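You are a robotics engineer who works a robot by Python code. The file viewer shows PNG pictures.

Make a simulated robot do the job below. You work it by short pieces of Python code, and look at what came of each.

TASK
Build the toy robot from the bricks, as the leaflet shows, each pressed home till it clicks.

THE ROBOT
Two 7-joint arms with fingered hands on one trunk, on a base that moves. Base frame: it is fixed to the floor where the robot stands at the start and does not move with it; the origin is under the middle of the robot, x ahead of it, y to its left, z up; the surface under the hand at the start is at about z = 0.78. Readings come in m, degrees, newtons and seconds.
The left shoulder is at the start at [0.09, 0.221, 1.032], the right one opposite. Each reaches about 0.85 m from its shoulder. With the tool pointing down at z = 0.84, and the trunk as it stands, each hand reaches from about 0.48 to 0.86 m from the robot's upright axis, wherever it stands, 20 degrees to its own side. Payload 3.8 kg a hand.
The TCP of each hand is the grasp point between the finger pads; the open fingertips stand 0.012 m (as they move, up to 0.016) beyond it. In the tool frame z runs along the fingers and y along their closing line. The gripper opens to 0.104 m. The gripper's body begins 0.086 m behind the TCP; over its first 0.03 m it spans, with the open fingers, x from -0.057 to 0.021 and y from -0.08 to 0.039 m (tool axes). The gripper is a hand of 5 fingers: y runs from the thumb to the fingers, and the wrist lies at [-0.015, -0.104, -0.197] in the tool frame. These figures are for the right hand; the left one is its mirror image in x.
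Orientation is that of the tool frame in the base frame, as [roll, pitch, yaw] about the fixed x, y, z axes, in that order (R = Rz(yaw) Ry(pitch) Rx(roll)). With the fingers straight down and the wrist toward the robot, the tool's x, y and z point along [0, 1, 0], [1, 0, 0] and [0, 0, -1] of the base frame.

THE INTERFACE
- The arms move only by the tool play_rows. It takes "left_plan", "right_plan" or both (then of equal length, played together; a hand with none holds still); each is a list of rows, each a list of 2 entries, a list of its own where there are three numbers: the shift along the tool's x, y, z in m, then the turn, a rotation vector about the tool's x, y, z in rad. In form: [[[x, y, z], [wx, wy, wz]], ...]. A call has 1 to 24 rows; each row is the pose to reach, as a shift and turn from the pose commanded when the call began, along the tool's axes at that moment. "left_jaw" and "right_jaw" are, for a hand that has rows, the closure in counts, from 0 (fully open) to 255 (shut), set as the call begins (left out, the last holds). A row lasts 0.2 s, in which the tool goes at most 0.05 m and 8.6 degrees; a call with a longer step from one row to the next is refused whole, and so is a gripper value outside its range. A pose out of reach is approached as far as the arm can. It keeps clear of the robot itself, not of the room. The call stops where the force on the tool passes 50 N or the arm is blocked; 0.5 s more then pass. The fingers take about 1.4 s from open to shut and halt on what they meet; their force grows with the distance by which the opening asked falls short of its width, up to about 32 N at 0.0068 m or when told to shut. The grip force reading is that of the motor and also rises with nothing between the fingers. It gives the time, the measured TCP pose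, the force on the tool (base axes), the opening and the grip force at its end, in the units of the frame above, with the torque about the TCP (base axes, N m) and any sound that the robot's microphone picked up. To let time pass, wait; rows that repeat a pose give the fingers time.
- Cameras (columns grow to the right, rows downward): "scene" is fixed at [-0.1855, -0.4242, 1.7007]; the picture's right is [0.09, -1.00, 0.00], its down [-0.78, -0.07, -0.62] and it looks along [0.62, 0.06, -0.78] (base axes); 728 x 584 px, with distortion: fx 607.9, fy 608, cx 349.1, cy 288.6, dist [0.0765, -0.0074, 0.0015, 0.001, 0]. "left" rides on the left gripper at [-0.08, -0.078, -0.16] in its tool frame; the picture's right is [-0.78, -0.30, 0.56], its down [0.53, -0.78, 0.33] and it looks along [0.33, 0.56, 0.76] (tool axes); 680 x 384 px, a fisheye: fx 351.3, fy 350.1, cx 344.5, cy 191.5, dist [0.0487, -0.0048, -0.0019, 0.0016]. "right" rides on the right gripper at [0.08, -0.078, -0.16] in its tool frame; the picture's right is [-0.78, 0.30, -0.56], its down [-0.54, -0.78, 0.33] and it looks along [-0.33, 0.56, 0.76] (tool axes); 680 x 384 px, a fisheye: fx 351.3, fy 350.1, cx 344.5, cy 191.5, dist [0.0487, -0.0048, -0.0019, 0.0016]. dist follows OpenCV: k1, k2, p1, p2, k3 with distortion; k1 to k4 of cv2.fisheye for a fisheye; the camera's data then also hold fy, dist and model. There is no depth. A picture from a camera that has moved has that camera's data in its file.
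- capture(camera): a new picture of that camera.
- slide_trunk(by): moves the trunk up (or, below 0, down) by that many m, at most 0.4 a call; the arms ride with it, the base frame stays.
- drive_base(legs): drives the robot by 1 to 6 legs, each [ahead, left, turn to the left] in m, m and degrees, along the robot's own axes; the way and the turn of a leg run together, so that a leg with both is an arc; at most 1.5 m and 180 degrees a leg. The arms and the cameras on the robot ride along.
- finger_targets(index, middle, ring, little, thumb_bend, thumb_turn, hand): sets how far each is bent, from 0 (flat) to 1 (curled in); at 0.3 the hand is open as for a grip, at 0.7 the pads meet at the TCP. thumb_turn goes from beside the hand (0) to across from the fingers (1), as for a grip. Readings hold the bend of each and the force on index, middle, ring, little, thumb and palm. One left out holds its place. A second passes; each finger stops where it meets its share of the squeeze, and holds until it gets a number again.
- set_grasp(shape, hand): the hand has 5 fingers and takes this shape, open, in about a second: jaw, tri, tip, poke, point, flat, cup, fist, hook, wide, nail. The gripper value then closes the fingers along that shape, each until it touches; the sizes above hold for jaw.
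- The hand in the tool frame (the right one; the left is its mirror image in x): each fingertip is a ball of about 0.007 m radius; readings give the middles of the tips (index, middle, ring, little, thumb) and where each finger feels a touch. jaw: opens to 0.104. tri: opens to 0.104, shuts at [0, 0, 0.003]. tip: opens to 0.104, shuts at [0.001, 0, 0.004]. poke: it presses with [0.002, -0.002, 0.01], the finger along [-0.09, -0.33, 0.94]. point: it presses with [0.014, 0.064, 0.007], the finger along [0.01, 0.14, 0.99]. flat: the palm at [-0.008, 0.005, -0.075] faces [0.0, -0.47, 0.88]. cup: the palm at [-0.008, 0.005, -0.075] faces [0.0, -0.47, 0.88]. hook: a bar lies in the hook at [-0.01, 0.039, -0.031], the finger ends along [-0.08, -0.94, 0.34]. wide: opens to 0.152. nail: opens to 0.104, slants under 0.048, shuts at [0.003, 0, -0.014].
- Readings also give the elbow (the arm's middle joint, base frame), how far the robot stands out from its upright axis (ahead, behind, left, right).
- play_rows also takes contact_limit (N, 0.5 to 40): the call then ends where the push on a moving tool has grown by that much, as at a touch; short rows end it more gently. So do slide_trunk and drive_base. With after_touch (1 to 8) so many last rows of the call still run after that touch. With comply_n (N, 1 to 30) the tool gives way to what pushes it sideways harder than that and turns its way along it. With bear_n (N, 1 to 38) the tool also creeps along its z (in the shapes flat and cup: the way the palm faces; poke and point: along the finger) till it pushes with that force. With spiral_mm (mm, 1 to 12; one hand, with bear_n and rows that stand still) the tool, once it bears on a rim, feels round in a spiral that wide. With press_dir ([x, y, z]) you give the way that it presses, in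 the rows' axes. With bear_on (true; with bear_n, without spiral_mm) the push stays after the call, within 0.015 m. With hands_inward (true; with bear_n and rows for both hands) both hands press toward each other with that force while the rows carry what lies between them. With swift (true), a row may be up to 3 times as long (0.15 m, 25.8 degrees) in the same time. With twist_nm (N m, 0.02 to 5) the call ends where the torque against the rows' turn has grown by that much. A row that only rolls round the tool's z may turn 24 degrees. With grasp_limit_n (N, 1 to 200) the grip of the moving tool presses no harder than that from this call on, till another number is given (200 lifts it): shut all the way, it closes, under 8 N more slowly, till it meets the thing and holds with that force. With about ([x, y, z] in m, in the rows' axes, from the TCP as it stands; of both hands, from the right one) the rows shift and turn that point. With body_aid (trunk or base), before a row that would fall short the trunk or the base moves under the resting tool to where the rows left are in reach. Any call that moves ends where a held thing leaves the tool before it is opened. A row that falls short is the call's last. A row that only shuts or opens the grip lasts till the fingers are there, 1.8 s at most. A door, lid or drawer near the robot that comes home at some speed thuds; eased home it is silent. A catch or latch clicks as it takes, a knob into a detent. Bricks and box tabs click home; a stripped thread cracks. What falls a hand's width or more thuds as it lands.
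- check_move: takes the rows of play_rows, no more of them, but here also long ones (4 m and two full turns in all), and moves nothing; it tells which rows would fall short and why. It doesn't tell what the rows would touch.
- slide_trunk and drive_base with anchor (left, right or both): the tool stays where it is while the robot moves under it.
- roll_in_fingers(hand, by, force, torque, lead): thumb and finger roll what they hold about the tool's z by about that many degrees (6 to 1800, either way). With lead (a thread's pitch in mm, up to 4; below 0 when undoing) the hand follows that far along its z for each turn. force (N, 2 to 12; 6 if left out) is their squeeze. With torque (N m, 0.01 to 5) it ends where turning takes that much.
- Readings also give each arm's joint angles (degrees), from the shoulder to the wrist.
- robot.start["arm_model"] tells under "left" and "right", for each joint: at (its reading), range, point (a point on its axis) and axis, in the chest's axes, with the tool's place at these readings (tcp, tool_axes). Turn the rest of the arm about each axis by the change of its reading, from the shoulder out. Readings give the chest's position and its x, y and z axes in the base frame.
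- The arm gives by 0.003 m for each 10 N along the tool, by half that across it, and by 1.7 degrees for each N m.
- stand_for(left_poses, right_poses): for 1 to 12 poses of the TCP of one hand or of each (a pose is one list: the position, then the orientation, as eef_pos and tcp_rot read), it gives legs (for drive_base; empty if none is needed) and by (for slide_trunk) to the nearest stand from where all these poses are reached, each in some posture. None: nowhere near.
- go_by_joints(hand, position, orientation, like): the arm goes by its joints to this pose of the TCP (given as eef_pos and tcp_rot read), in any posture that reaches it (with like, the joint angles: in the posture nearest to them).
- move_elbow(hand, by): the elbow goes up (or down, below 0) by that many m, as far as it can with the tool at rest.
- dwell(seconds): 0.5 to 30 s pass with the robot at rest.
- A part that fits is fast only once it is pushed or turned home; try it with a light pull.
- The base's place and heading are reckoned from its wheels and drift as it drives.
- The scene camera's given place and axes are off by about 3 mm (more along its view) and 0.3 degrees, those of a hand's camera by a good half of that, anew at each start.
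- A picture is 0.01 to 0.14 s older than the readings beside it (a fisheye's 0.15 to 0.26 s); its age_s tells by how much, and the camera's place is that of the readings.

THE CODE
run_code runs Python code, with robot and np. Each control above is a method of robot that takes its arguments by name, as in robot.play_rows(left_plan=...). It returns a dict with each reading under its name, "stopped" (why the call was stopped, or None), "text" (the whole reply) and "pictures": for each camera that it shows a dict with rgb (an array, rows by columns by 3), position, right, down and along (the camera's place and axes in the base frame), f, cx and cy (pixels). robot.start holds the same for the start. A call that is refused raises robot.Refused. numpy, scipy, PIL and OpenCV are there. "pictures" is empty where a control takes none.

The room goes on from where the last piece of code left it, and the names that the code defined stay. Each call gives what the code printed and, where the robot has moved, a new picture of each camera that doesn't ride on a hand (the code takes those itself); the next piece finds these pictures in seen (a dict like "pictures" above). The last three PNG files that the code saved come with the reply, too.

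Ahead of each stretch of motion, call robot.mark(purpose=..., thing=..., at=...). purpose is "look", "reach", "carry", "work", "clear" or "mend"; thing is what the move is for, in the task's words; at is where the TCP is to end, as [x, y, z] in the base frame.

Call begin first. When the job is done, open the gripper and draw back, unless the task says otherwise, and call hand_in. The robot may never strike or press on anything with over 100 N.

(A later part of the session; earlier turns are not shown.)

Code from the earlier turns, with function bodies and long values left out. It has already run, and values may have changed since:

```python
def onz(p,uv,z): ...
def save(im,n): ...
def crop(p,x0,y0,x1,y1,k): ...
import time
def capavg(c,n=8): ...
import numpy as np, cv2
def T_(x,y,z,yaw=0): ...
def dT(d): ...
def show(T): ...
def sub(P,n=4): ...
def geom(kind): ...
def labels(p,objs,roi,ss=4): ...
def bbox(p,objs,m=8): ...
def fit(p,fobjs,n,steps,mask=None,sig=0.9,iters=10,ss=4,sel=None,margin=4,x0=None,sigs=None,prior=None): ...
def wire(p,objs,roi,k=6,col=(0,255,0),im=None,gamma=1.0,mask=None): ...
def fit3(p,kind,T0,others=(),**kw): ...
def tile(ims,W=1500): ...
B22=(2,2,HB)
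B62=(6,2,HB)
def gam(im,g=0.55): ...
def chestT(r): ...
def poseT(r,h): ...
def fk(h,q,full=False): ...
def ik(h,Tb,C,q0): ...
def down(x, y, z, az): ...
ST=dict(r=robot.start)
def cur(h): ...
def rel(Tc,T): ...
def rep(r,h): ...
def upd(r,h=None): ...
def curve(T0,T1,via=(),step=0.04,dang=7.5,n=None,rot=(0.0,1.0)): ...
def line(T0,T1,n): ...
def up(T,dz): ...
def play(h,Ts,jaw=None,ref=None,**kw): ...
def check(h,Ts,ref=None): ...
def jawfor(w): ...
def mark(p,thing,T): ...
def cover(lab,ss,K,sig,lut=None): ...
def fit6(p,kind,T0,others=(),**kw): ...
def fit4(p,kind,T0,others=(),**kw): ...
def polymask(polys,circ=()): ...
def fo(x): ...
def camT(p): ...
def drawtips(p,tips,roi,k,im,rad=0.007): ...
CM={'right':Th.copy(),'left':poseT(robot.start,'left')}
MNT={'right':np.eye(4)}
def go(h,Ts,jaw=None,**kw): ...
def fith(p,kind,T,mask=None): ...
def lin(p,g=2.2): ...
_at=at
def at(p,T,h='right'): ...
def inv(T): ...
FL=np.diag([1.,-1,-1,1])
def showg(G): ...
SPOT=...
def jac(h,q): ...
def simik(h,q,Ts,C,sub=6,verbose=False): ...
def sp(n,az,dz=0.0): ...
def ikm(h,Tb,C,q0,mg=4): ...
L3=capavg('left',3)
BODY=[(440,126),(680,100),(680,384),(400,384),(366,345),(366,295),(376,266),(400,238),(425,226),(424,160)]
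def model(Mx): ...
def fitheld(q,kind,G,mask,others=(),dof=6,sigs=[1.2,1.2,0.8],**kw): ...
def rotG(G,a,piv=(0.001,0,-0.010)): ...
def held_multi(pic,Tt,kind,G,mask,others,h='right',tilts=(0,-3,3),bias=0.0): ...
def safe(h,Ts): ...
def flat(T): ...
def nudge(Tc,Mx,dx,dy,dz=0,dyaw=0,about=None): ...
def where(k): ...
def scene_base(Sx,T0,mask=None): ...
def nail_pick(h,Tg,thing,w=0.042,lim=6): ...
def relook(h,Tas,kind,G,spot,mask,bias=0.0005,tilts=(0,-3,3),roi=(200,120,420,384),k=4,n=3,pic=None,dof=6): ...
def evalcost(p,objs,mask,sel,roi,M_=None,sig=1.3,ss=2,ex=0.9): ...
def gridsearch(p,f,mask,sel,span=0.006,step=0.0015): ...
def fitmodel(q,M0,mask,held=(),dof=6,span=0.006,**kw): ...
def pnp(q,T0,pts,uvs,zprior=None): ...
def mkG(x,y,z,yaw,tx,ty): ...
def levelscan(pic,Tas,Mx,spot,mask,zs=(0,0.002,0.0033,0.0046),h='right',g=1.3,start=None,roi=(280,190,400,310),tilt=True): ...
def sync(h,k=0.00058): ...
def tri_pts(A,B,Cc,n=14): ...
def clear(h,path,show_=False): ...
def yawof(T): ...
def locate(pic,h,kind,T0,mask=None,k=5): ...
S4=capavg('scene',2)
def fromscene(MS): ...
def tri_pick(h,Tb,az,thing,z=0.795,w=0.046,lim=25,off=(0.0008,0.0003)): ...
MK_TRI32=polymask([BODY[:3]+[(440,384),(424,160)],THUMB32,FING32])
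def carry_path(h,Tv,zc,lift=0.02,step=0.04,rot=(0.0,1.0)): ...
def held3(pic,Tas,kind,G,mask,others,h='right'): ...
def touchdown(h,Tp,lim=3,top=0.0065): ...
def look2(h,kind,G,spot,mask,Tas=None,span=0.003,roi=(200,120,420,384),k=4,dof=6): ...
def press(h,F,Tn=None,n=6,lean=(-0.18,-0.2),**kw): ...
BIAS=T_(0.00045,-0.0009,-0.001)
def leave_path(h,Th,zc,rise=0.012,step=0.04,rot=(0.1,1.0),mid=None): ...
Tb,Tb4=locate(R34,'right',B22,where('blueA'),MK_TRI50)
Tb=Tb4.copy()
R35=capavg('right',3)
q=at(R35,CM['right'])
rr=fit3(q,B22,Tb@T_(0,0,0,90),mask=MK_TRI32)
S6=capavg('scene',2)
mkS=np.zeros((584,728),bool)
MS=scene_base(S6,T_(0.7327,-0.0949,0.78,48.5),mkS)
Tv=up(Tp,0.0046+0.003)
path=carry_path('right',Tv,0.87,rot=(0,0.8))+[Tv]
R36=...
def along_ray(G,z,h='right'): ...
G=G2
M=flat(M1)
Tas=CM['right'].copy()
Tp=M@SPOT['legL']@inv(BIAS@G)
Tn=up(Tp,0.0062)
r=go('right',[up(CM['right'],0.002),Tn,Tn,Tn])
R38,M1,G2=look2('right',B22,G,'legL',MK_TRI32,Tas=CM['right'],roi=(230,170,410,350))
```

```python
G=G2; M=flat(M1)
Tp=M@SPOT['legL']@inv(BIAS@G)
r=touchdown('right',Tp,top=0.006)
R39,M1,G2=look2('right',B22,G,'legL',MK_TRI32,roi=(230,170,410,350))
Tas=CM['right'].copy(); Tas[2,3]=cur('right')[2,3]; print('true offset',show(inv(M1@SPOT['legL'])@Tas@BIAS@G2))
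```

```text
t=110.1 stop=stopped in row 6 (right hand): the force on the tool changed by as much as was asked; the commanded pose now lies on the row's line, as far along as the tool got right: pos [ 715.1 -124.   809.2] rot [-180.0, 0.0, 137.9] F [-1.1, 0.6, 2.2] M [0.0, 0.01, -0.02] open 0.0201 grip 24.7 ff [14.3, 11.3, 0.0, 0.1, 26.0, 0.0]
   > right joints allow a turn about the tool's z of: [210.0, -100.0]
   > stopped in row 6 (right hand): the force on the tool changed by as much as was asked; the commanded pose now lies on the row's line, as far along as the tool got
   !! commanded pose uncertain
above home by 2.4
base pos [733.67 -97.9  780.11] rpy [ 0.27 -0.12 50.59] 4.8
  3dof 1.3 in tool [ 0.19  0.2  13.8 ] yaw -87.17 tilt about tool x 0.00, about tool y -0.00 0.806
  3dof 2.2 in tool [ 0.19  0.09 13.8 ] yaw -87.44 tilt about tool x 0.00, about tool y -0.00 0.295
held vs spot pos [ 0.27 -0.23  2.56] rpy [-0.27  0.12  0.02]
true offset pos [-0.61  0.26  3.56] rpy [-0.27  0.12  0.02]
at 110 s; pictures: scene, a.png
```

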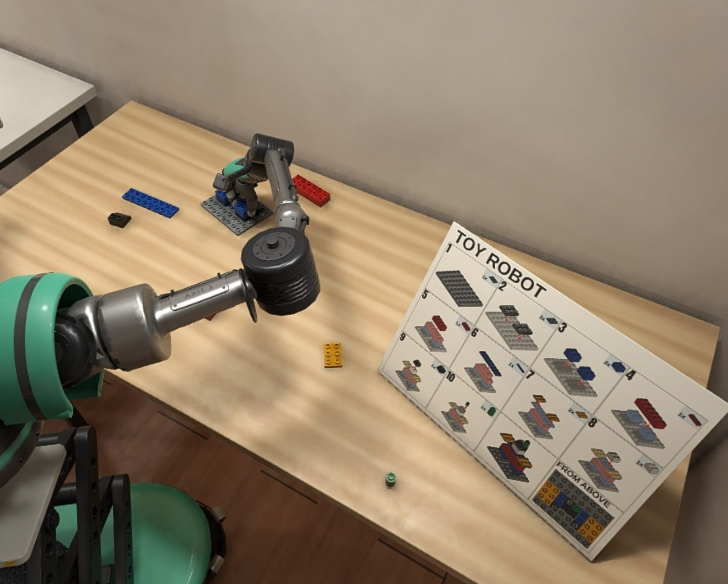

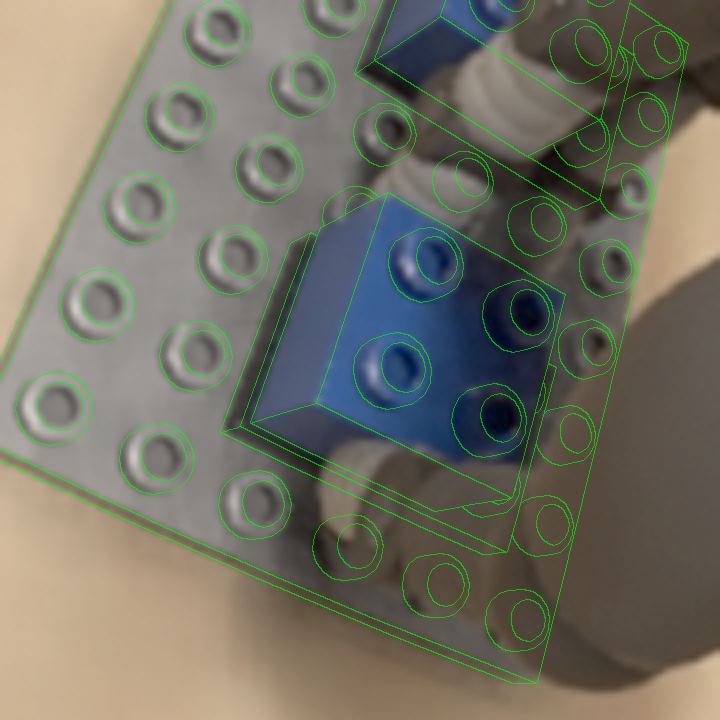

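```python
BIAS=T_(0.0003,-0.0005,-0.0007); G=G2; M=flat(M1); M[2,3]=0.78
r=press('right',20,n=5)
R40,M1,G2=look2('right',B22,G,'legL',MK_TRI32,Tas=cur('right'),roi=(230,170,410,350))
```

```text
t=111.2 stop=None right: pos [ 714.  -125.2  805.2] rot [179.5, 0.3, 137.8] F [2.4, 1.3, 17.4] M [0.01, 0.03, 0.01] open 0.0205 grip 25.1 ff [16.3, 12.9, 0.0, 0.0, 26.4, 0.1]
   > right joints allow a turn about the tool's z of: [210.0, -120.0]
   > heard: click
   !! commanded pose uncertain
[[0.0089, 0.0138, 0.0044], [-0.0069, 0.0142, 0.0037], None, None, [0.0, -0.0172, 0.0022]]
base pos [ 734.07 -100.07  780.18] rpy [ 0.33 -0.18 50.5 ] 5.1
  3dof 1.3 in tool [-0.48  0.76 13.8 ] yaw -87.98 tilt about tool x 0.00, about tool y -0.00 0.764
  3dof 2.2 in tool [-0.5   0.72 13.8 ] yaw -87.72 tilt about tool x 0.00, about tool y -0.00 0.278
held vs spot pos [ 0.71 -1.04 -1.47] rpy [-0.65 -0.32 -0.54]
at 111 s; pictures: scene, a.png
```

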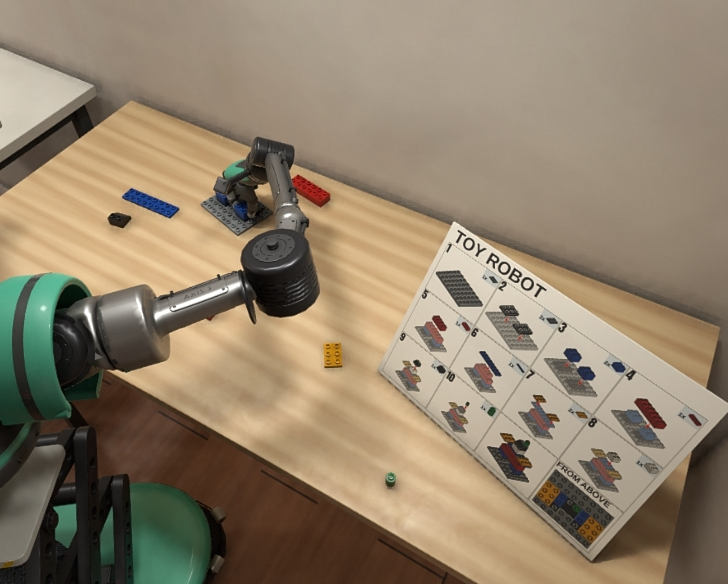

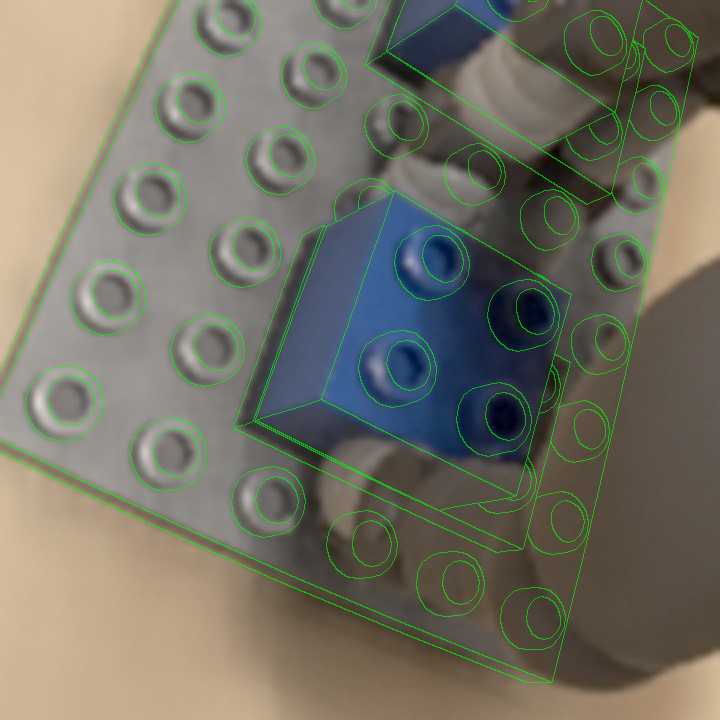

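```python
BUILT=['footL','footR','legR','legL']; M=flat(M1); M[2,3]=0.78
nw=np.array([0.912,-0.411,0])
save(tile([gam(crop(L3,320,120,390,220,8),0.6),gam(crop(S4,640,300,728,584,3),0.7)]),'a.png')
for uv in ([350,171.5],[350,166]): print(onz(L3,[uv],0.0)@nw)
print('edge',onz(L3,[[387,26],[450,9]],0.78)@nw,onz(S4,[[132,101],[400,205],[719,327]],0.78)@nw)
Tb=where('red6'); print(Tb[:3,3]@nw)
```

```text
[0.8979]
[0.9254]
edge [0.8936 0.9024] [0.8896 0.892  0.8893]
0.831485784462607
at 111 s; pictures: a.png
```

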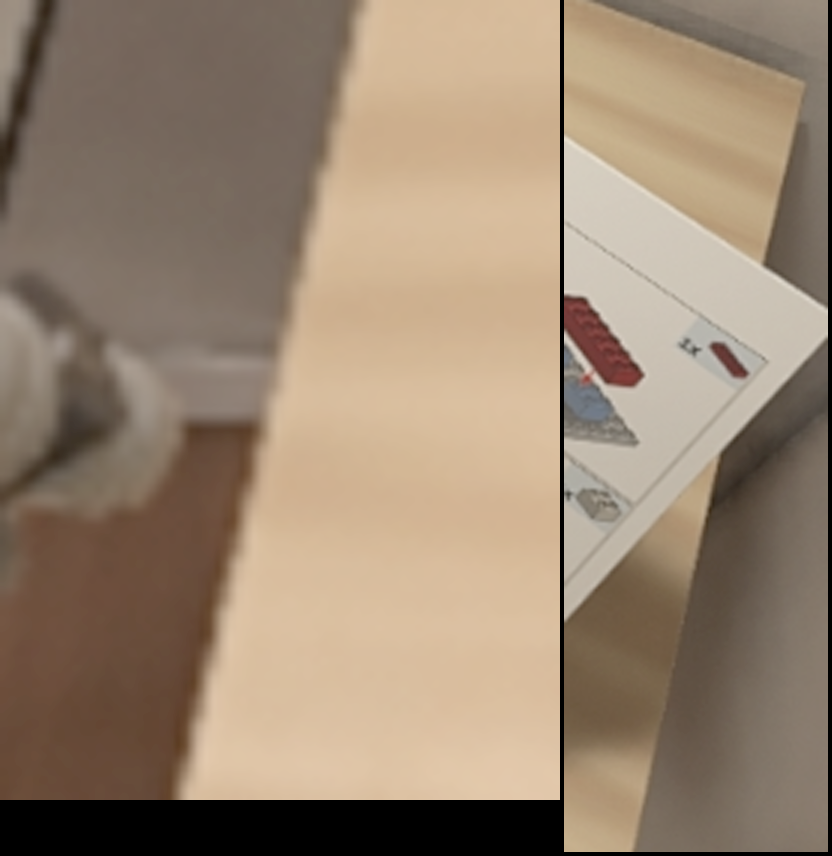

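```python
def unload(h,k=0.00058,lean=(-0.18,-0.2)):
    F=max(ST['r'][h+'_wrist_force'][2],0); dz=k*max(F-1.5,0)
    if dz>0.001: go(h,[T_(-lean[0]*dz,-lean[1]*dz,dz)@CM[h]])
mark('clear','blue 2x2 brick (second leg)',up(cur('right'),0.03))
unload('right')
Th=down(Tb[0,3],Tb[1,3],0.83,-35.3)@T_(0.0005,-0.012,0)
path=[CM['right'].copy()]+leave_path('right',Th,0.865,rise=0.02,rot=(0.2,0.95),mid=(0.74,-0.19,0.87))+[Th]
print(np.round([T[:3,3] for T in path],3).tolist())
if clear('right',path):
    mark('reach','red 2x6 brick (hips)',up(Th,-0.035))
    r=go('right',path,jaw=jawfor(0.042))
    R41=capavg('right',3); save(crop(R41,0,0,680,384,2),'r.png')
```

```text
t=111.9 stop=None right: pos [ 714.7 -123.9  806.4] rot [180.0, 0.0, 137.8] F [2.2, 1.3, 5.0] M [0.02, -0.03, -0.01] open 0.0205 grip 24.7 ff [14.4, 12.4, 0.0, 0.0, 25.5, 0.1]
   > right joints allow a turn about the tool's z of: [210.0, -110.0]
[[0.713, -0.124, 0.804], [0.713, -0.124, 0.805], [0.713, -0.124, 0.824], [0.713, -0.124, 0.826], [0.713, -0.124, 0.831], [0.714, -0.125, 0.838], [0.716, -0.129, 0.848], [0.719, -0.137, 0.857], [0.724, -0.147, 0.862], [0.729, -0.157, 0.865], [0.735, -0.168, 0.866], [0.741, -0.178, 0.866], [0.747, -0.188, 0.866], [0.754, -0.198, 0.865], [0.762, -0.208, 0.864], [0.769, -0.217, 0.862], [0.777, -0.225, 0.858], [0.784, -0.233, 0.852], [0.788, -0.238, 0.844], [0.79, -0.24, 0.836], [0.791, -0.24, 0.832], [0.791, -0.24, 0.83], [0.791, -0.24, 0.83]]
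23 rows; leaflet 0.172 table 0.157 short 0.0 end q [-32. 115.  32.  80.  75. -55.  66.]
t=118.0 stop=None right: pos [ 791.7 -241.6  828.7] rot [-179.7, 0.1, 54.5] F [-0.4, -0.1, -0.9] M [-0.01, -0.04, 0.03] open 0.0409 grip 0.1 ff [0.1, 0.1, 0.1, 0.0, 0.0, 0.0]
   > right joints allow a turn about the tool's z of: [70.0, -90.0]
at 118 s; pictures: scene, r.png
```

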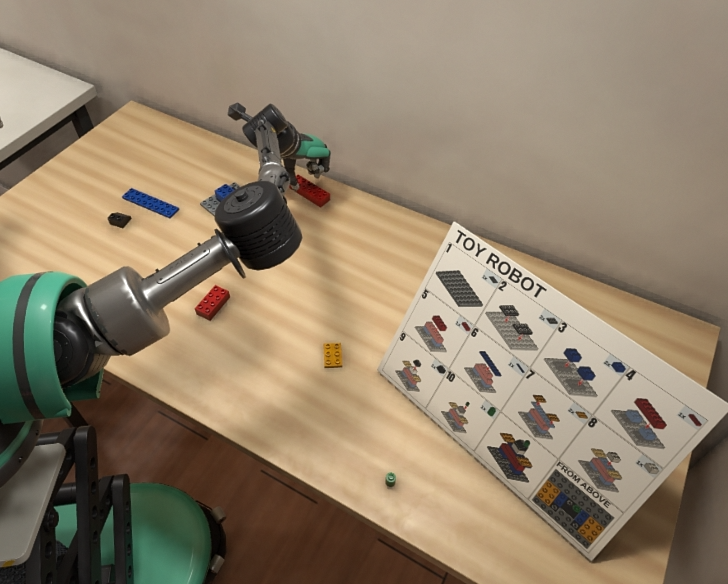

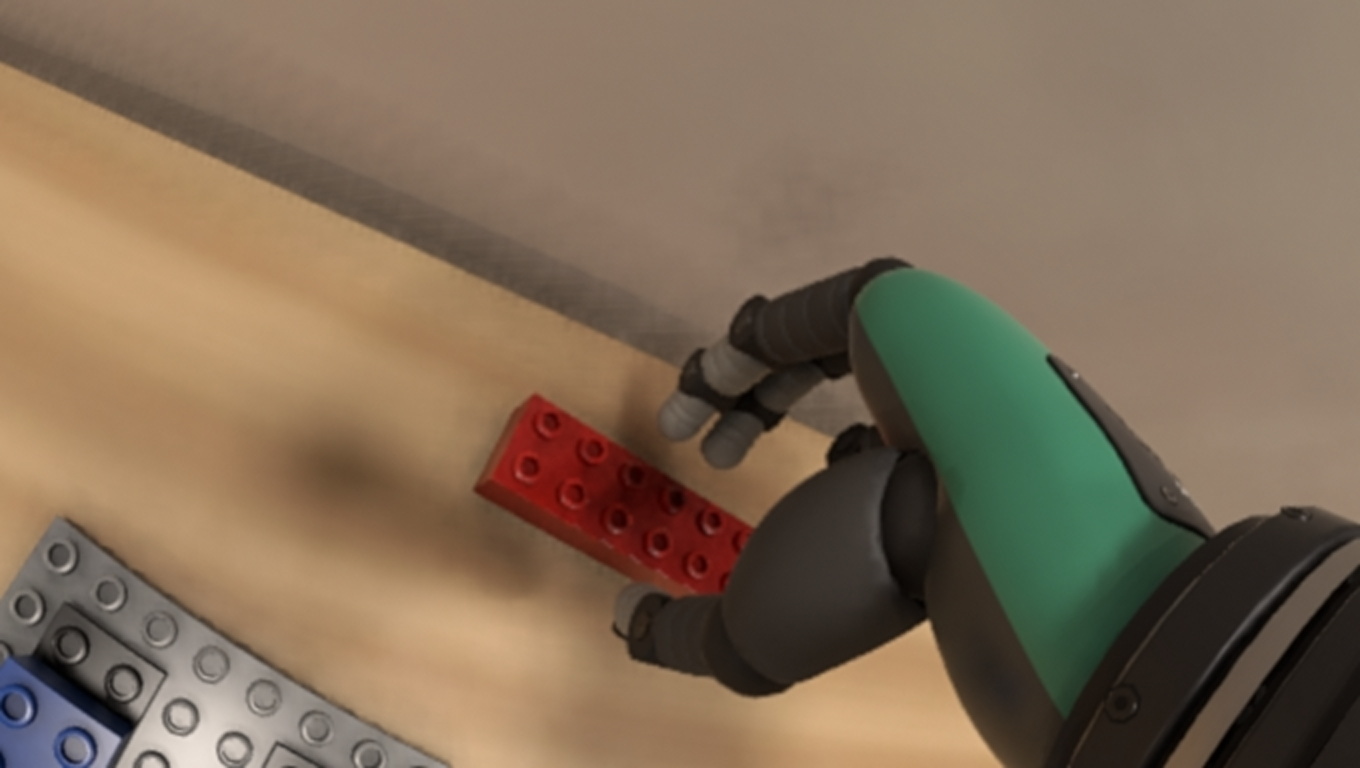

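```python
MK_TRI42=polymask([BODY,[(304,305),(314,291),(335,294),(362,296),(366,384),(304,345)],[(330,205),(340,178),(375,146),(440,126),(440,230),(385,225),(362,236),(334,222)],[(360,296),(366,272),(385,246),(410,228),(440,226),(440,384)]])
Tb,Tb4=locate(R41,'right',B62,where('red6'),MK_TRI42)
def tri_pick(h,Tb,az,thing,z=0.795,w=0.046,lim=200,off=(0.0005,-0.002),vz=0.03):
    Tg=down(Tb[0,3],Tb[1,3],z,az)@T_(off[0],off[1],0)
    mark('reach',thing,Tg)
    r=go(h,curve(CM[h],Tg,via=[Tg[:3,3]+[0,0,vz],Tg[:3,3]+[0,0,vz*0.7]],n=5),jaw=None if w is None else jawfor(w))
    if abs(r[h+'_wrist_force'][2])>2.5 or r['stopped'] or max(r[h+'_finger forces'])>1: print('touching?'); return None
    r=go(h,[Tg]*3,jaw=255,grasp_limit_n=lim); print(r.get(h+'_touch'),r[h+'_fingertips']); return r
dz=np.clip(Tb4[2,3]-0.78,-0.002,0.002); CM['right'][2,3]-=dz; Tb=Tb4.copy(); Tb[2,3]=0.78
r=tri_pick('right',Tb,yawof(Tb)-90,'red 2x6 brick (hips)',w=None,vz=0.035)
R42=capavg('right',3); q=at(R42,CM['right'])
rr=fit3(q,B62,Tb,mask=MK_TRI32); G=inv(CM['right'])@rr['T']; print(showg(G),rr['rms'])
G6=held_multi(R42,CM['right'],B62,G,MK_TRI32,(),tilts=(0,))
save(wire(q,rr['objs'],(220,160,440,360),4,gamma=0.6,mask=MK_TRI32),'a.png')
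```

```text
3dof pos [ 794.33 -251.1   780.  ] rpy [ 0.    0.   52.94] 6.3 | 4dof pos [ 793.71 -249.72  783.62] rpy [ 0.    0.   53.21]
t=119.3 stop=None right: pos [ 792.9 -248.8  795.3] rot [-179.7, 0.1, 53.1] F [-0.9, 0.9, -0.9] M [0.01, -0.01, -0.01] open 0.0409 grip 0.0 ff [0.0, 0.1, 0.0, 0.1, 0.0, 0.0]
   > right joints allow a turn about the tool's z of: [70.0, -90.0]
t=120.8 stop=None right: pos [ 793.4 -249.2  796.4] rot [-179.8, 0.1, 53.1] F [-1.1, -0.2, -0.2] M [0.02, -0.06, -0.01] open 0.0215 grip 32.2 ff [17.0, 14.7, 0.0, 0.0, 31.8, 0.0]
   > right joints allow a turn about the tool's z of: [70.0, -90.0]
[[0.0071, 0.0154, 0.0035], [-0.0082, 0.016, 0.0028], None, None, [0.0006, -0.0163, 0.0035]] [[0.007, 0.019, 0.0037], [-0.008, 0.0196, 0.0032], [-0.0252, -0.007, -0.0613], [-0.0354, -0.0083, -0.0677], [-0.0003, -0.0217, 0.0029]]
in tool [-0.77  3.08 15.  ] yaw 0.41 tilt about tool x 0.00, about tool y -0.00 5.716010115878232
  g1.3 in tool [-0.73 -1.57 13.73] yaw 1.89 tilt about tool x 13.99, about tool y -5.33 1.318
  g2.2 in tool [-0.42 -1.36 14.49] yaw 1.86 tilt about tool x 13.71, about tool y -4.14 0.81
at 121 s; pictures: scene, a.png
```

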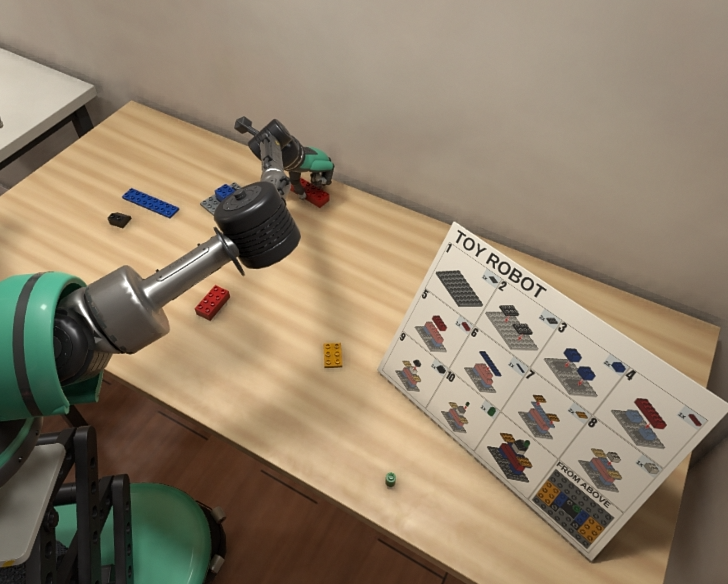

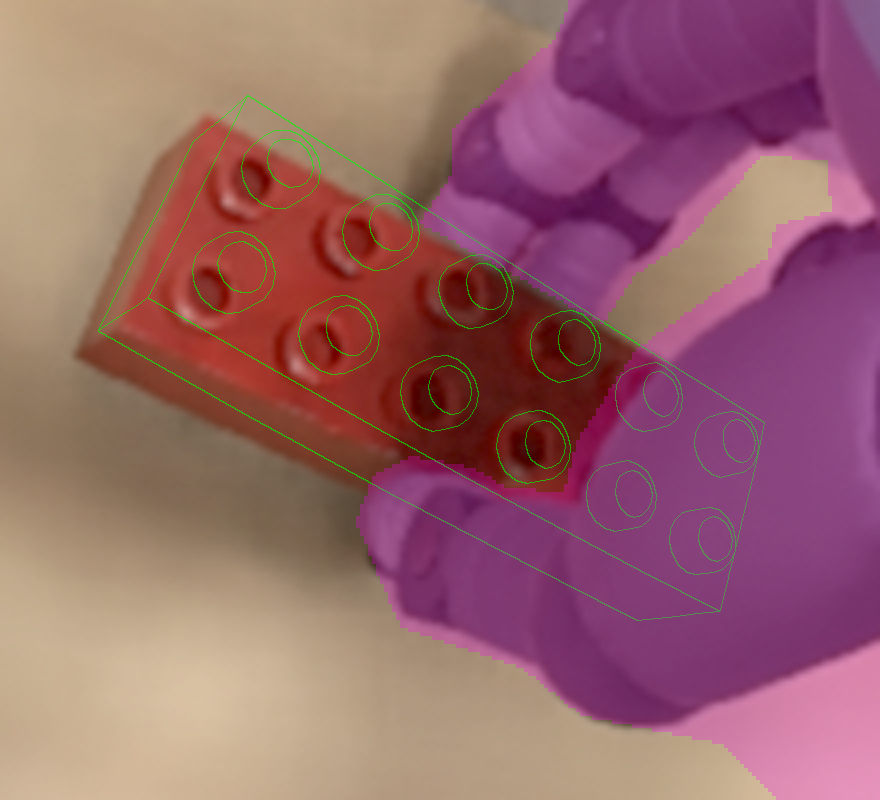

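```python
R42=capavg('right',3); q=at(R42,CM['right'])
def search_fit(q,kind,T0,mask,others=(),span=0.009,step=0.002,yaws=(0,)):
    best=None
    for a in yaws:
        Ta=T0@T_(0,0,0,a); x,y,Cc=gridsearch(q,lambda x,y:[(kind,T_(x,y,0)@Ta)]+list(others),mask,[0],span=span,step=step)
        rr=fit3(q,kind,T_(x,y,0)@Ta,others=others,mask=mask,sigs=[1.2,1.2,1.2,0.8],smin=10)
        if best is None or rr['cost']<best['cost']: best=rr
    return best
rr=search_fit(q,B62,CM['right']@T_(0.004,0.002,0.015)@FL@T_(0,0,0,2),MK_TRI32); G=inv(CM['right'])@rr['T']; print(showg(G),rr['rms'])
G6=held_multi(R42,CM['right'],B62,G,MK_TRI32,(),tilts=(0,))
save(wire(q,rr['objs'],(220,160,440,360),4,gamma=0.6),'a.png')
def locate(pic,h,kind,T0,mask=None,k=5,span=0.007):
    q=at(pic,CM[h],h); rr=search_fit(q,kind,T0,mask,span=span); r4=fit4(q,kind,rr['T'],sigs=[1.2,1],mask=mask); print('3dof',show(rr['T']),round(rr['rms'],1),'| 4dof',show(r4['T']))
    save(wire(q,r4['objs'],rr['roi'],k,gamma=0.6),'a.png'); return rr['T'],r4['T']
```

```text
in tool [ 2.17  0.59 15.  ] yaw 4.10 tilt about tool x 0.00, about tool y -0.00 4.570378409910156
  g1.3 in tool [ 2.21  0.72 15.33] yaw 4.32 tilt about tool x 0.36, about tool y 0.29 1.105
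  g2.2 in tool [ 2.55 -0.27 14.78] yaw 4.00 tilt about tool x 1.45, about tool y 0.64 0.682
at 121 s; pictures: a.png
```

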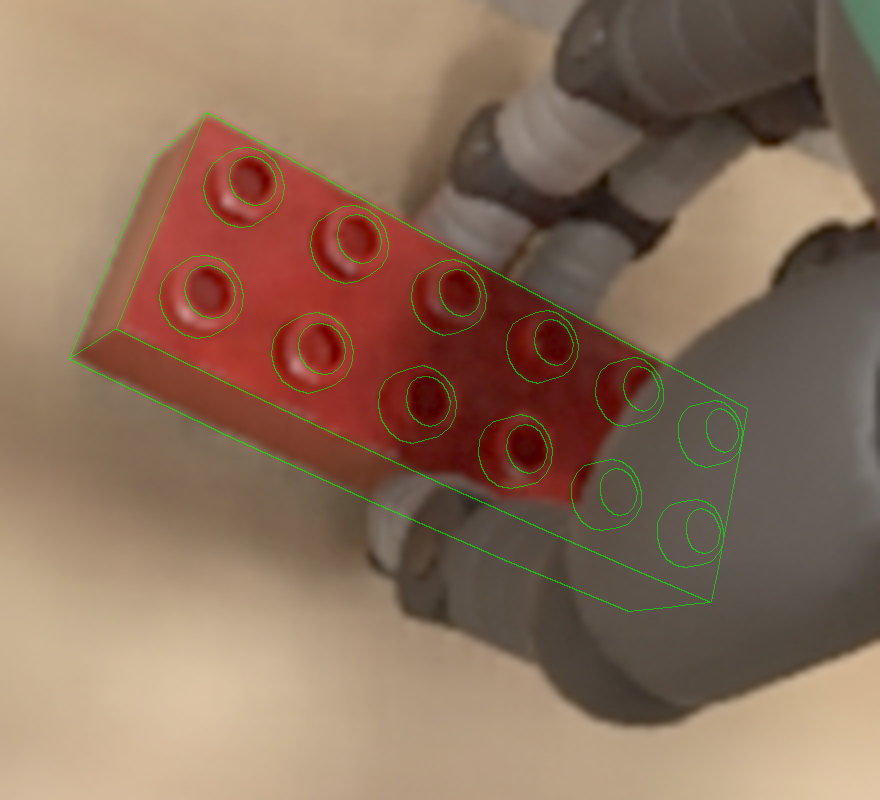

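```python
G=along_ray(G,0.0155)
def place_pose(spot,G): return M@SPOT[spot]@inv(BIAS@G)
def true_off(M1,spot,Tas,G): 
    D=inv(M1@SPOT[spot])@Tas@BIAS@G; print('true offset',show(D)); return D
Tp=place_pose('hip',G); Tv=up(Tp,0.0046+0.0035); print(show(Tv))
path=carry_path('right',Tv,0.875,step=0.03)+[Tv]
print(np.round([T[:3,3] for T in path],3).tolist())
if clear('right',path):
    mark('carry','red 2x6 brick (hips)',Tp)
    r=go('right',path); print(r.get('right_touch'))
    R43,M1,G2=look2('right',B62,G,'hip',MK_TRI32,Tas=CM['right'],span=0.0045,roi=(180,140,440,384))
    true_off(M1,'hip',CM['right'],G2)
```

```text
pos [ 732.29 -101.46  834.9 ] rpy [180.     0.    46.39]
[[0.792, -0.248, 0.802], [0.792, -0.246, 0.825], [0.788, -0.237, 0.853], [0.78, -0.217, 0.873], [0.769, -0.19, 0.88], [0.757, -0.162, 0.88], [0.746, -0.135, 0.876], [0.736, -0.11, 0.862], [0.732, -0.102, 0.842], [0.732, -0.101, 0.835], [0.732, -0.101, 0.835]]
11 rows; leaflet 0.205 table 0.155 short 0.0 end q [-29. 122.  34. 102.  70. -72.  99.]
t=123.4 stop=None right: pos [732.2 -99.6 835.6] rot [-179.8, 0.1, 46.2] F [-0.7, -0.4, 0.1] M [0.04, -0.02, -0.01] open 0.0205 grip 32.1 ff [18.6, 12.4, 0.0, 0.1, 31.0, 0.0]
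   > right joints allow a turn about the tool's z of: [90.0, -170.0]
[[0.008, 0.0156, 0.0043], [-0.0073, 0.0148, 0.0033], None, None, [0.0037, -0.017, 0.0032]]
base pos [ 735.72 -101.41  779.75] rpy [ 1.19 -0.96 50.99] 8.3
  3dof 1.3 in tool [ 3.15  0.58 15.5 ] yaw 0.92 tilt about tool x 0.00, about tool y -0.00 1.633
  3dof 2.2 in tool [ 2.79  0.43 15.5 ] yaw 0.87 tilt about tool x 0.00, about tool y -0.00 1.116
held vs spot pos [1.38 2.71 7.58] rpy [-1.25  0.88 -3.72]
true offset pos [1.73 3.2  8.27] rpy [-1.25  0.88 -3.72]
at 123 s; pictures: scene, a.png
```

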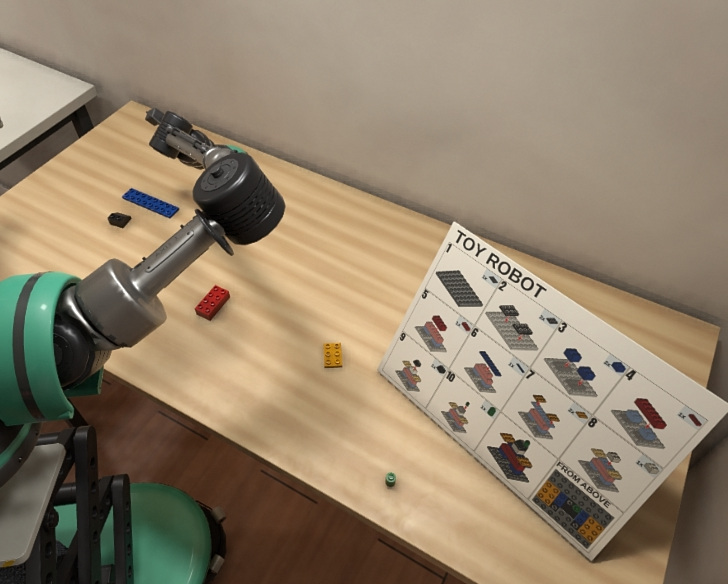

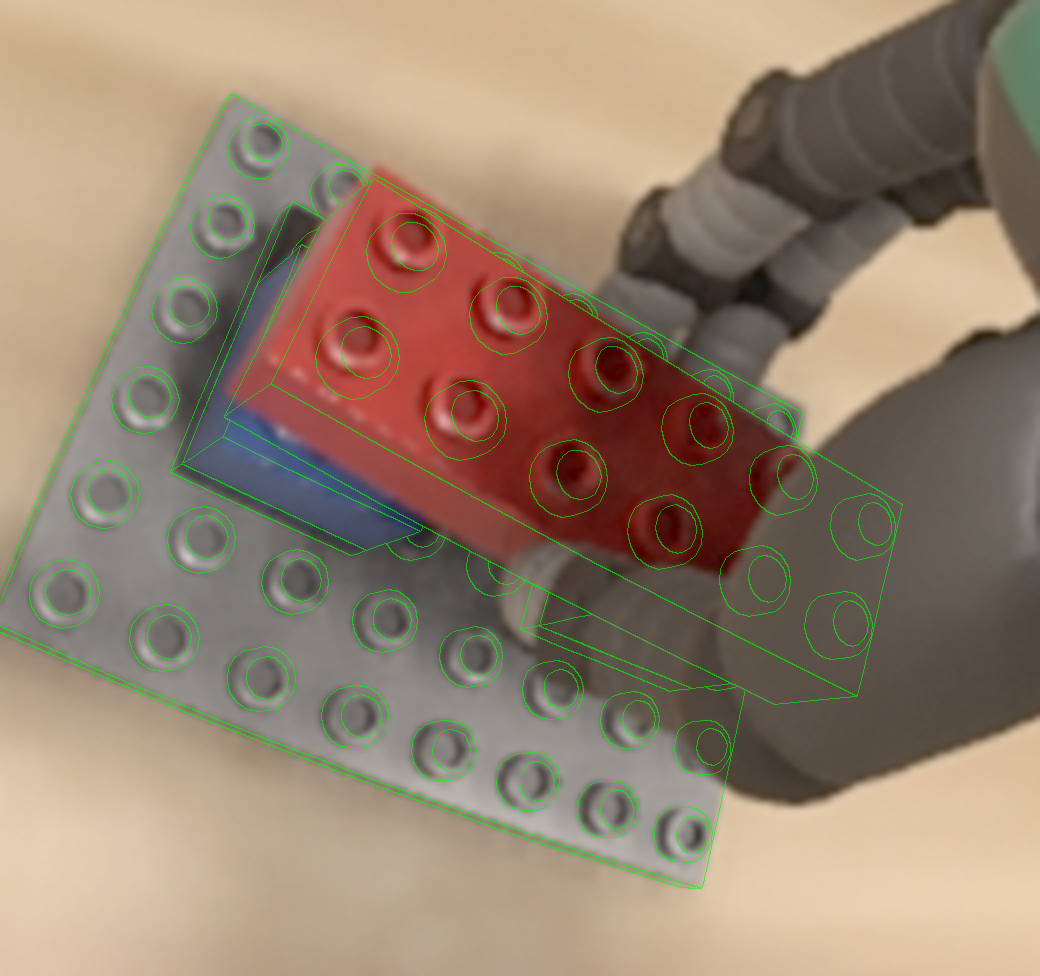

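```python
def look3(h,kind,G,spot,mask,Tas=None,span=0.003,roi=(180,140,440,384),k=4,dof=6,yaws=(0,-3,3),six=False,pic=None,mspan=0.003):
    if Tas is None: Tas=CM[h].copy(); Tas[2,3]=cur(h)[2,3]
    if pic is None: pic=capavg(h,3)
    q=at(pic,Tas,h); q13=lin(_at(pic,Tas,h),1.3); best=None
    for a in yaws:
        Ga=G@T_(0,0,0,a); f=lambda x,y:[(kind,Tas@T_(x,y,0)@Ga)]+model(M)
        x,y,Cc=gridsearch(q13,f,mask,[0],span=span,step=0.0015)
        ff=lambda v:[(kind,Tas@T_(x+v[0],y+v[1],0)@Ga@T_(0,0,0,np.degrees(v[2])))]+model(M)
        rr=fit(q13,ff,3,[2e-4,2e-4,2e-4/(max(kind[:2])*0.008)],mask=mask,sel=[0],sigs=[1.2,1.2,1.2,.8],smin=10,margin=3,iters=6)
        if best is None or rr['cost']<best['cost']: best=rr
    Gn=inv(Tas)@best['objs'][0][1]
    rm=fitmodel(q,M,mask,held=[(kind,Tas@Gn)],span=mspan,dof=dof); print('base',show(rm['T']),round(rm['rms'],1))
    Gn=held3(pic,Tas,kind,Gn,mask,model(rm['T']),h)
    if six: held_multi(pic,Tas,kind,Gn,mask,model(rm['T']),h=h,tilts=(0,))
    D=true_off(rm['T'],spot,Tas,Gn)
    save(wire(q,model(rm['T'])+[(kind,Tas@Gn)],roi,k,gamma=0.6),'a.png'); return pic,rm['T'],Gn
t=time.time(); R43b,M1,G2=look3('right',B62,G,'hip',MK_TRI32,Tas=CM['right'],yaws=(-3,-7),six=True); print(time.time()-t, np.abs(R43b['f32']-R43['f32']).mean())
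```

```text
base pos [ 735.82 -101.54  779.74] rpy [ 0.55 -1.03 51.12] 7.1
  3dof 1.3 in tool [ 4.2   0.68 15.5 ] yaw -1.74 tilt about tool x 0.00, about tool y -0.00 1.425
  3dof 2.2 in tool [ 4.19  0.68 15.5 ] yaw -1.70 tilt about tool x 0.00, about tool y -0.00 0.954
  g1.3 in tool [ 3.97  1.8  16.72] yaw -1.43 tilt about tool x -1.08, about tool y 0.19 1.389
  g2.2 in tool [ 3.95  2.11 17.06] yaw -1.53 tilt about tool x -1.73, about tool y 0.31 0.929
true offset pos [3.04 2.63 8.29] rpy [-0.66  0.96 -6.46]
42.453094482421875 0.9516574
at 123 s; pictures: a.png
```

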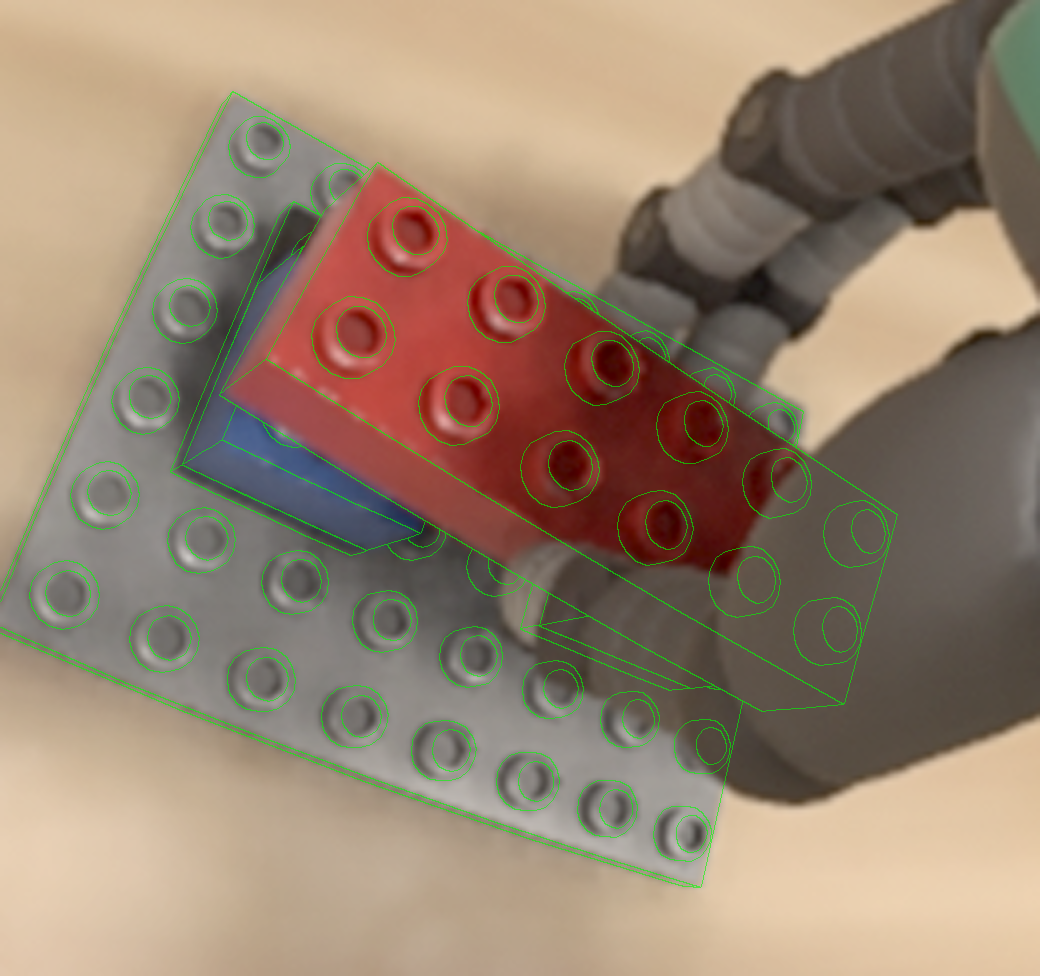

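```python
MNT['right']=dT([0,0,0,np.radians(0.12),np.radians(-0.25),0])@MNT['right']
M=flat(M1)
_,M1,G2=look3('right',B62,G2,'hip',MK_TRI32,Tas=CM['right'],yaws=(0,),pic=R43b,dof=4,span=0.0015,mspan=0)
M=flat(M1); G=G2
Tp=place_pose('hip',G); Tn=up(Tp,0.007)
r=go('right',line(CM['right'],Tn,2)+[Tn,Tn]); print(r.get('right_touch'))
R44,M1,G2=look3('right',B62,G,'hip',MK_TRI32,Tas=CM['right'],dof=4)
```

```text
base pos [ 735.53 -102.07  779.45] rpy [ 0.    0.   50.94] 7.3
  3dof 1.3 in tool [ 4.25  0.79 15.5 ] yaw -1.50 tilt about tool x 0.00, about tool y -0.00 1.431
  3dof 2.2 in tool [ 4.26  0.54 15.5 ] yaw -1.79 tilt about tool x 0.00, about tool y -0.00 0.953
true offset pos [2.96 2.38 8.65] rpy [ 0.    0.   -6.19]
t=124.5 stop=None right: pos [ 734.5 -106.1  834.2] rot [-179.9, -0.1, 52.5] F [-0.3, -0.9, -0.5] M [-0.06, 0.01, -0.02] open 0.0205 grip 32.1 ff [17.2, 15.0, 0.1, 0.0, 32.2, 0.0]
   > right joints allow a turn about the tool's z of: [100.0, -170.0]
[[0.0082, 0.0142, 0.0042], [-0.0074, 0.0153, 0.0021], None, None, [0.0021, -0.0166, 0.0037]]
base pos [ 735.05 -100.3   779.14] rpy [ 0.    0.   51.16] 4.9
  3dof 1.3 in tool [ 3.42  1.22 15.5 ] yaw -1.84 tilt about tool x 0.00, about tool y -0.00 1.434
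  3dof 2.2 in tool [ 3.43  1.13 15.5 ] yaw -1.93 tilt about tool x 0.00, about tool y -0.00 0.924
true offset pos [-1.9  -2.02  7.31] rpy [ 0.    0.   -0.46]
at 125 s; pictures: scene, a.png
```

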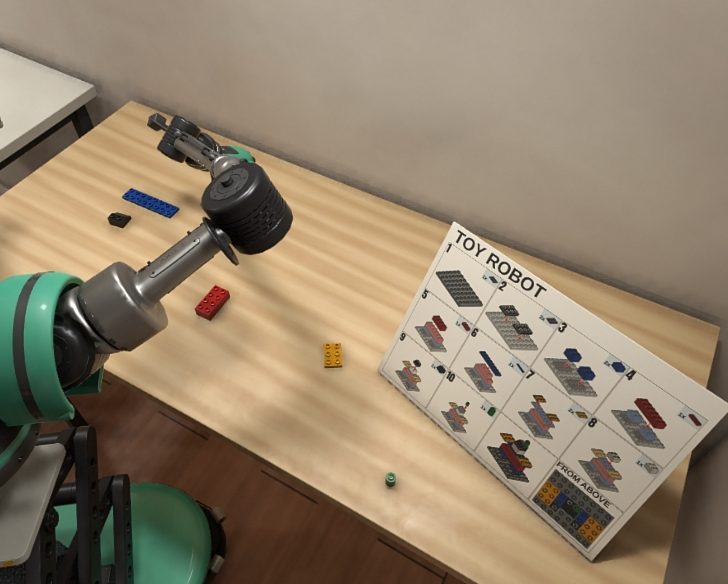

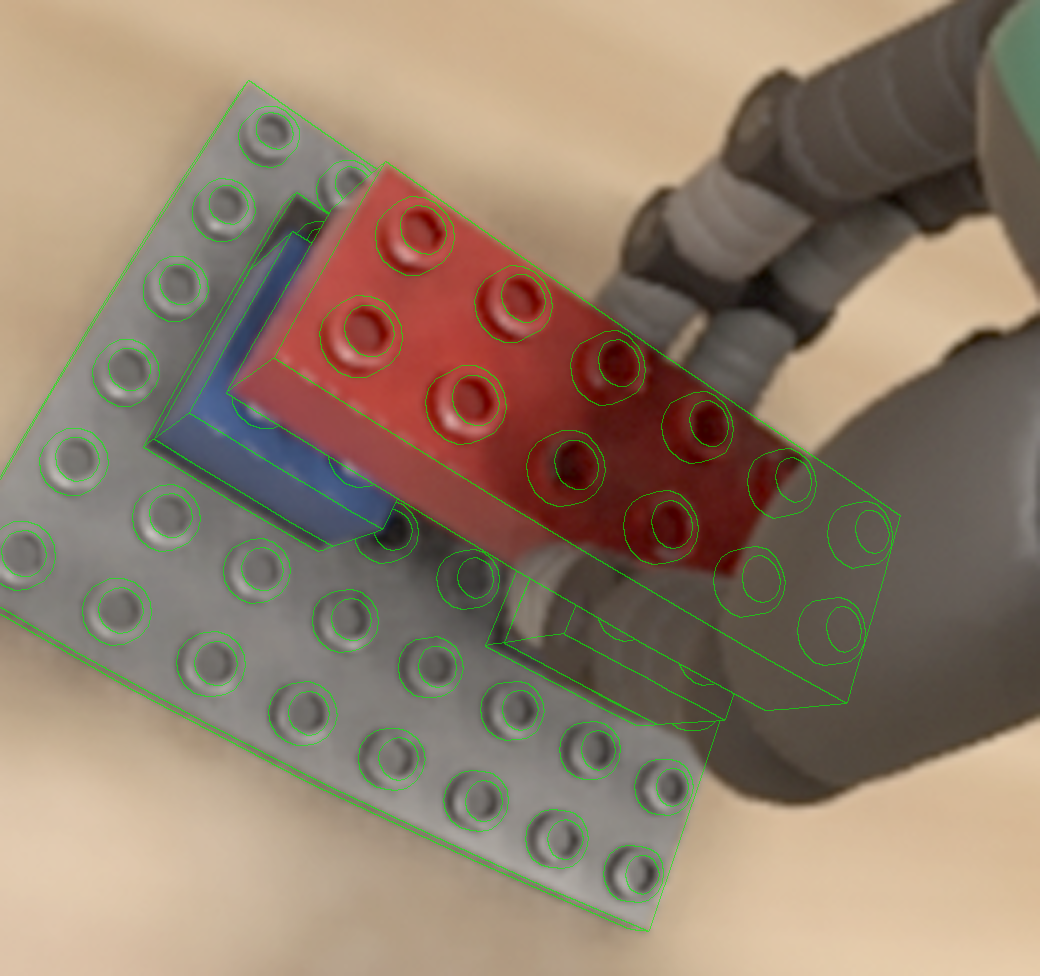

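```python
M=flat(M1); G=G2
def blend(Ta,Tb,g): return line(Ta,Tb,100)[int(round(g*100))-1]
Tp=place_pose('hip',G); Tc=CM['right'].copy(); Tc[2,3]=Tp[2,3]; Tp2=blend(Tc,Tp,0.8)
mark('work','red 2x6 brick (hips)',Tp)
r=touchdown('right',Tp2,top=0.0058)
R45,M1,G2=look3('right',B62,G,'hip',MK_TRI32,dof=4)
```

```text
t=126.2 stop=stopped in row 6 (right hand): the force on the tool changed by as much as was asked; the commanded pose now lies on the row's line, as far along as the tool got right: pos [ 733.7 -103.9  831.7] rot [-180.0, 0.0, 52.9] F [0.3, 0.0, 1.4] M [-0.03, -0.01, 0.01] open 0.0207 grip 31.7 ff [17.5, 15.6, 0.0, 0.0, 32.5, 0.0]
   > right joints allow a turn about the tool's z of: [100.0, -170.0]
   > stopped in row 6 (right hand): the force on the tool changed by as much as was asked; the commanded pose now lies on the row's line, as far along as the tool got
   !! commanded pose uncertain
above home by 5.8
base pos [ 734.56 -100.21  780.45] rpy [ 0.    0.   51.11] 4.7
  3dof 1.3 in tool [ 0.44  1.6  15.5 ] yaw 2.54 tilt about tool x 0.00, about tool y -0.00 1.35
  3dof 2.2 in tool [ 0.4   1.49 15.5 ] yaw 2.36 tilt about tool x 0.00, about tool y -0.00 0.845
true offset pos [-3.12 -1.31  4.45] rpy [0.   0.   4.29]
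at 126 s; pictures: scene, a.png
```

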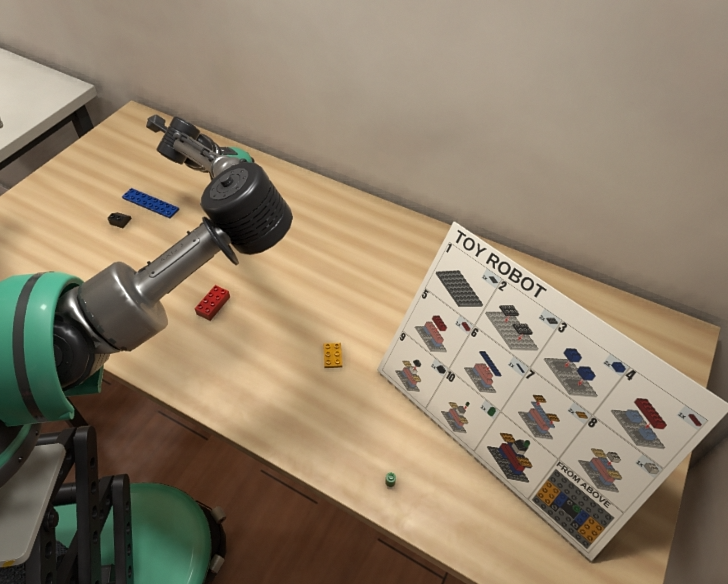

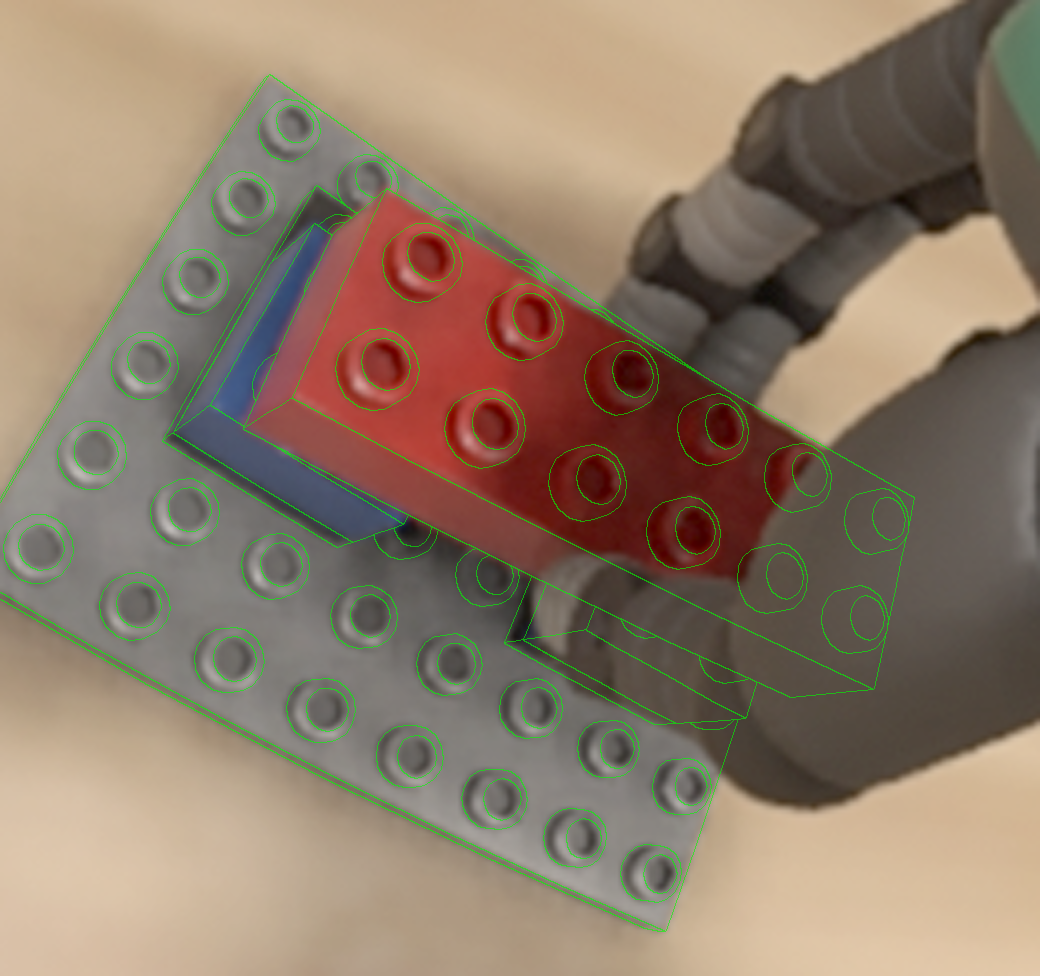

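```python
M=flat(M1); G=G2
r=go('right',[CM['right']]*3,jaw=255,grasp_limit_n=14); print(r.get('right_touch'),r['right_fingertips'],r['right_bend'])
R46,M1,G2=look3('right',B62,G,'hip',MK_TRI32,dof=4,six=True)
```

```text
t=127.2 stop=None right: pos [ 733.5 -104.1  831.6] rot [-180.0, -0.1, 52.7] F [-0.2, -1.6, 1.4] M [-0.02, -0.01, -0.03] open 0.0227 grip 15.3 ff [8.4, 8.2, 0.0, 0.0, 16.1, 0.1]
   > right joints allow a turn about the tool's z of: [100.0, -170.0]
[[0.0085, 0.0147, 0.0038], [-0.0092, 0.0163, 0.0048], None, None, [-0.0025, -0.016, 0.0021]] [[0.0085, 0.0178, 0.0037], [-0.0078, 0.0199, 0.004], [-0.0253, -0.0037, -0.0656], [-0.0366, -0.0066, -0.0712], [-0.0034, -0.022, 0.0034]] [0.61, 0.6, 1.0, 1.0, 0.59, 1.0]
base pos [733.09 -98.71 780.28] rpy [ 0.    0.   52.75] 5.6
  3dof 1.3 in tool [ 0.26  0.92 15.5 ] yaw 7.25 tilt about tool x 0.00, about tool y -0.00 1.373
  3dof 2.2 in tool [ 0.22  0.9  15.5 ] yaw 7.24 tilt about tool x 0.00, about tool y -0.00 0.909
  g1.3 in tool [ 0.97  1.84 18.46] yaw 8.19 tilt about tool x 0.46, about tool y 3.06 1.425
  g2.2 in tool [ 2.13  1.85 18.45] yaw 8.97 tilt about tool x 0.23, about tool y 4.99 0.967
true offset pos [-3.65 -2.66  4.52] rpy [0.   0.   7.44]
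at 127 s; pictures: scene, a.png
```

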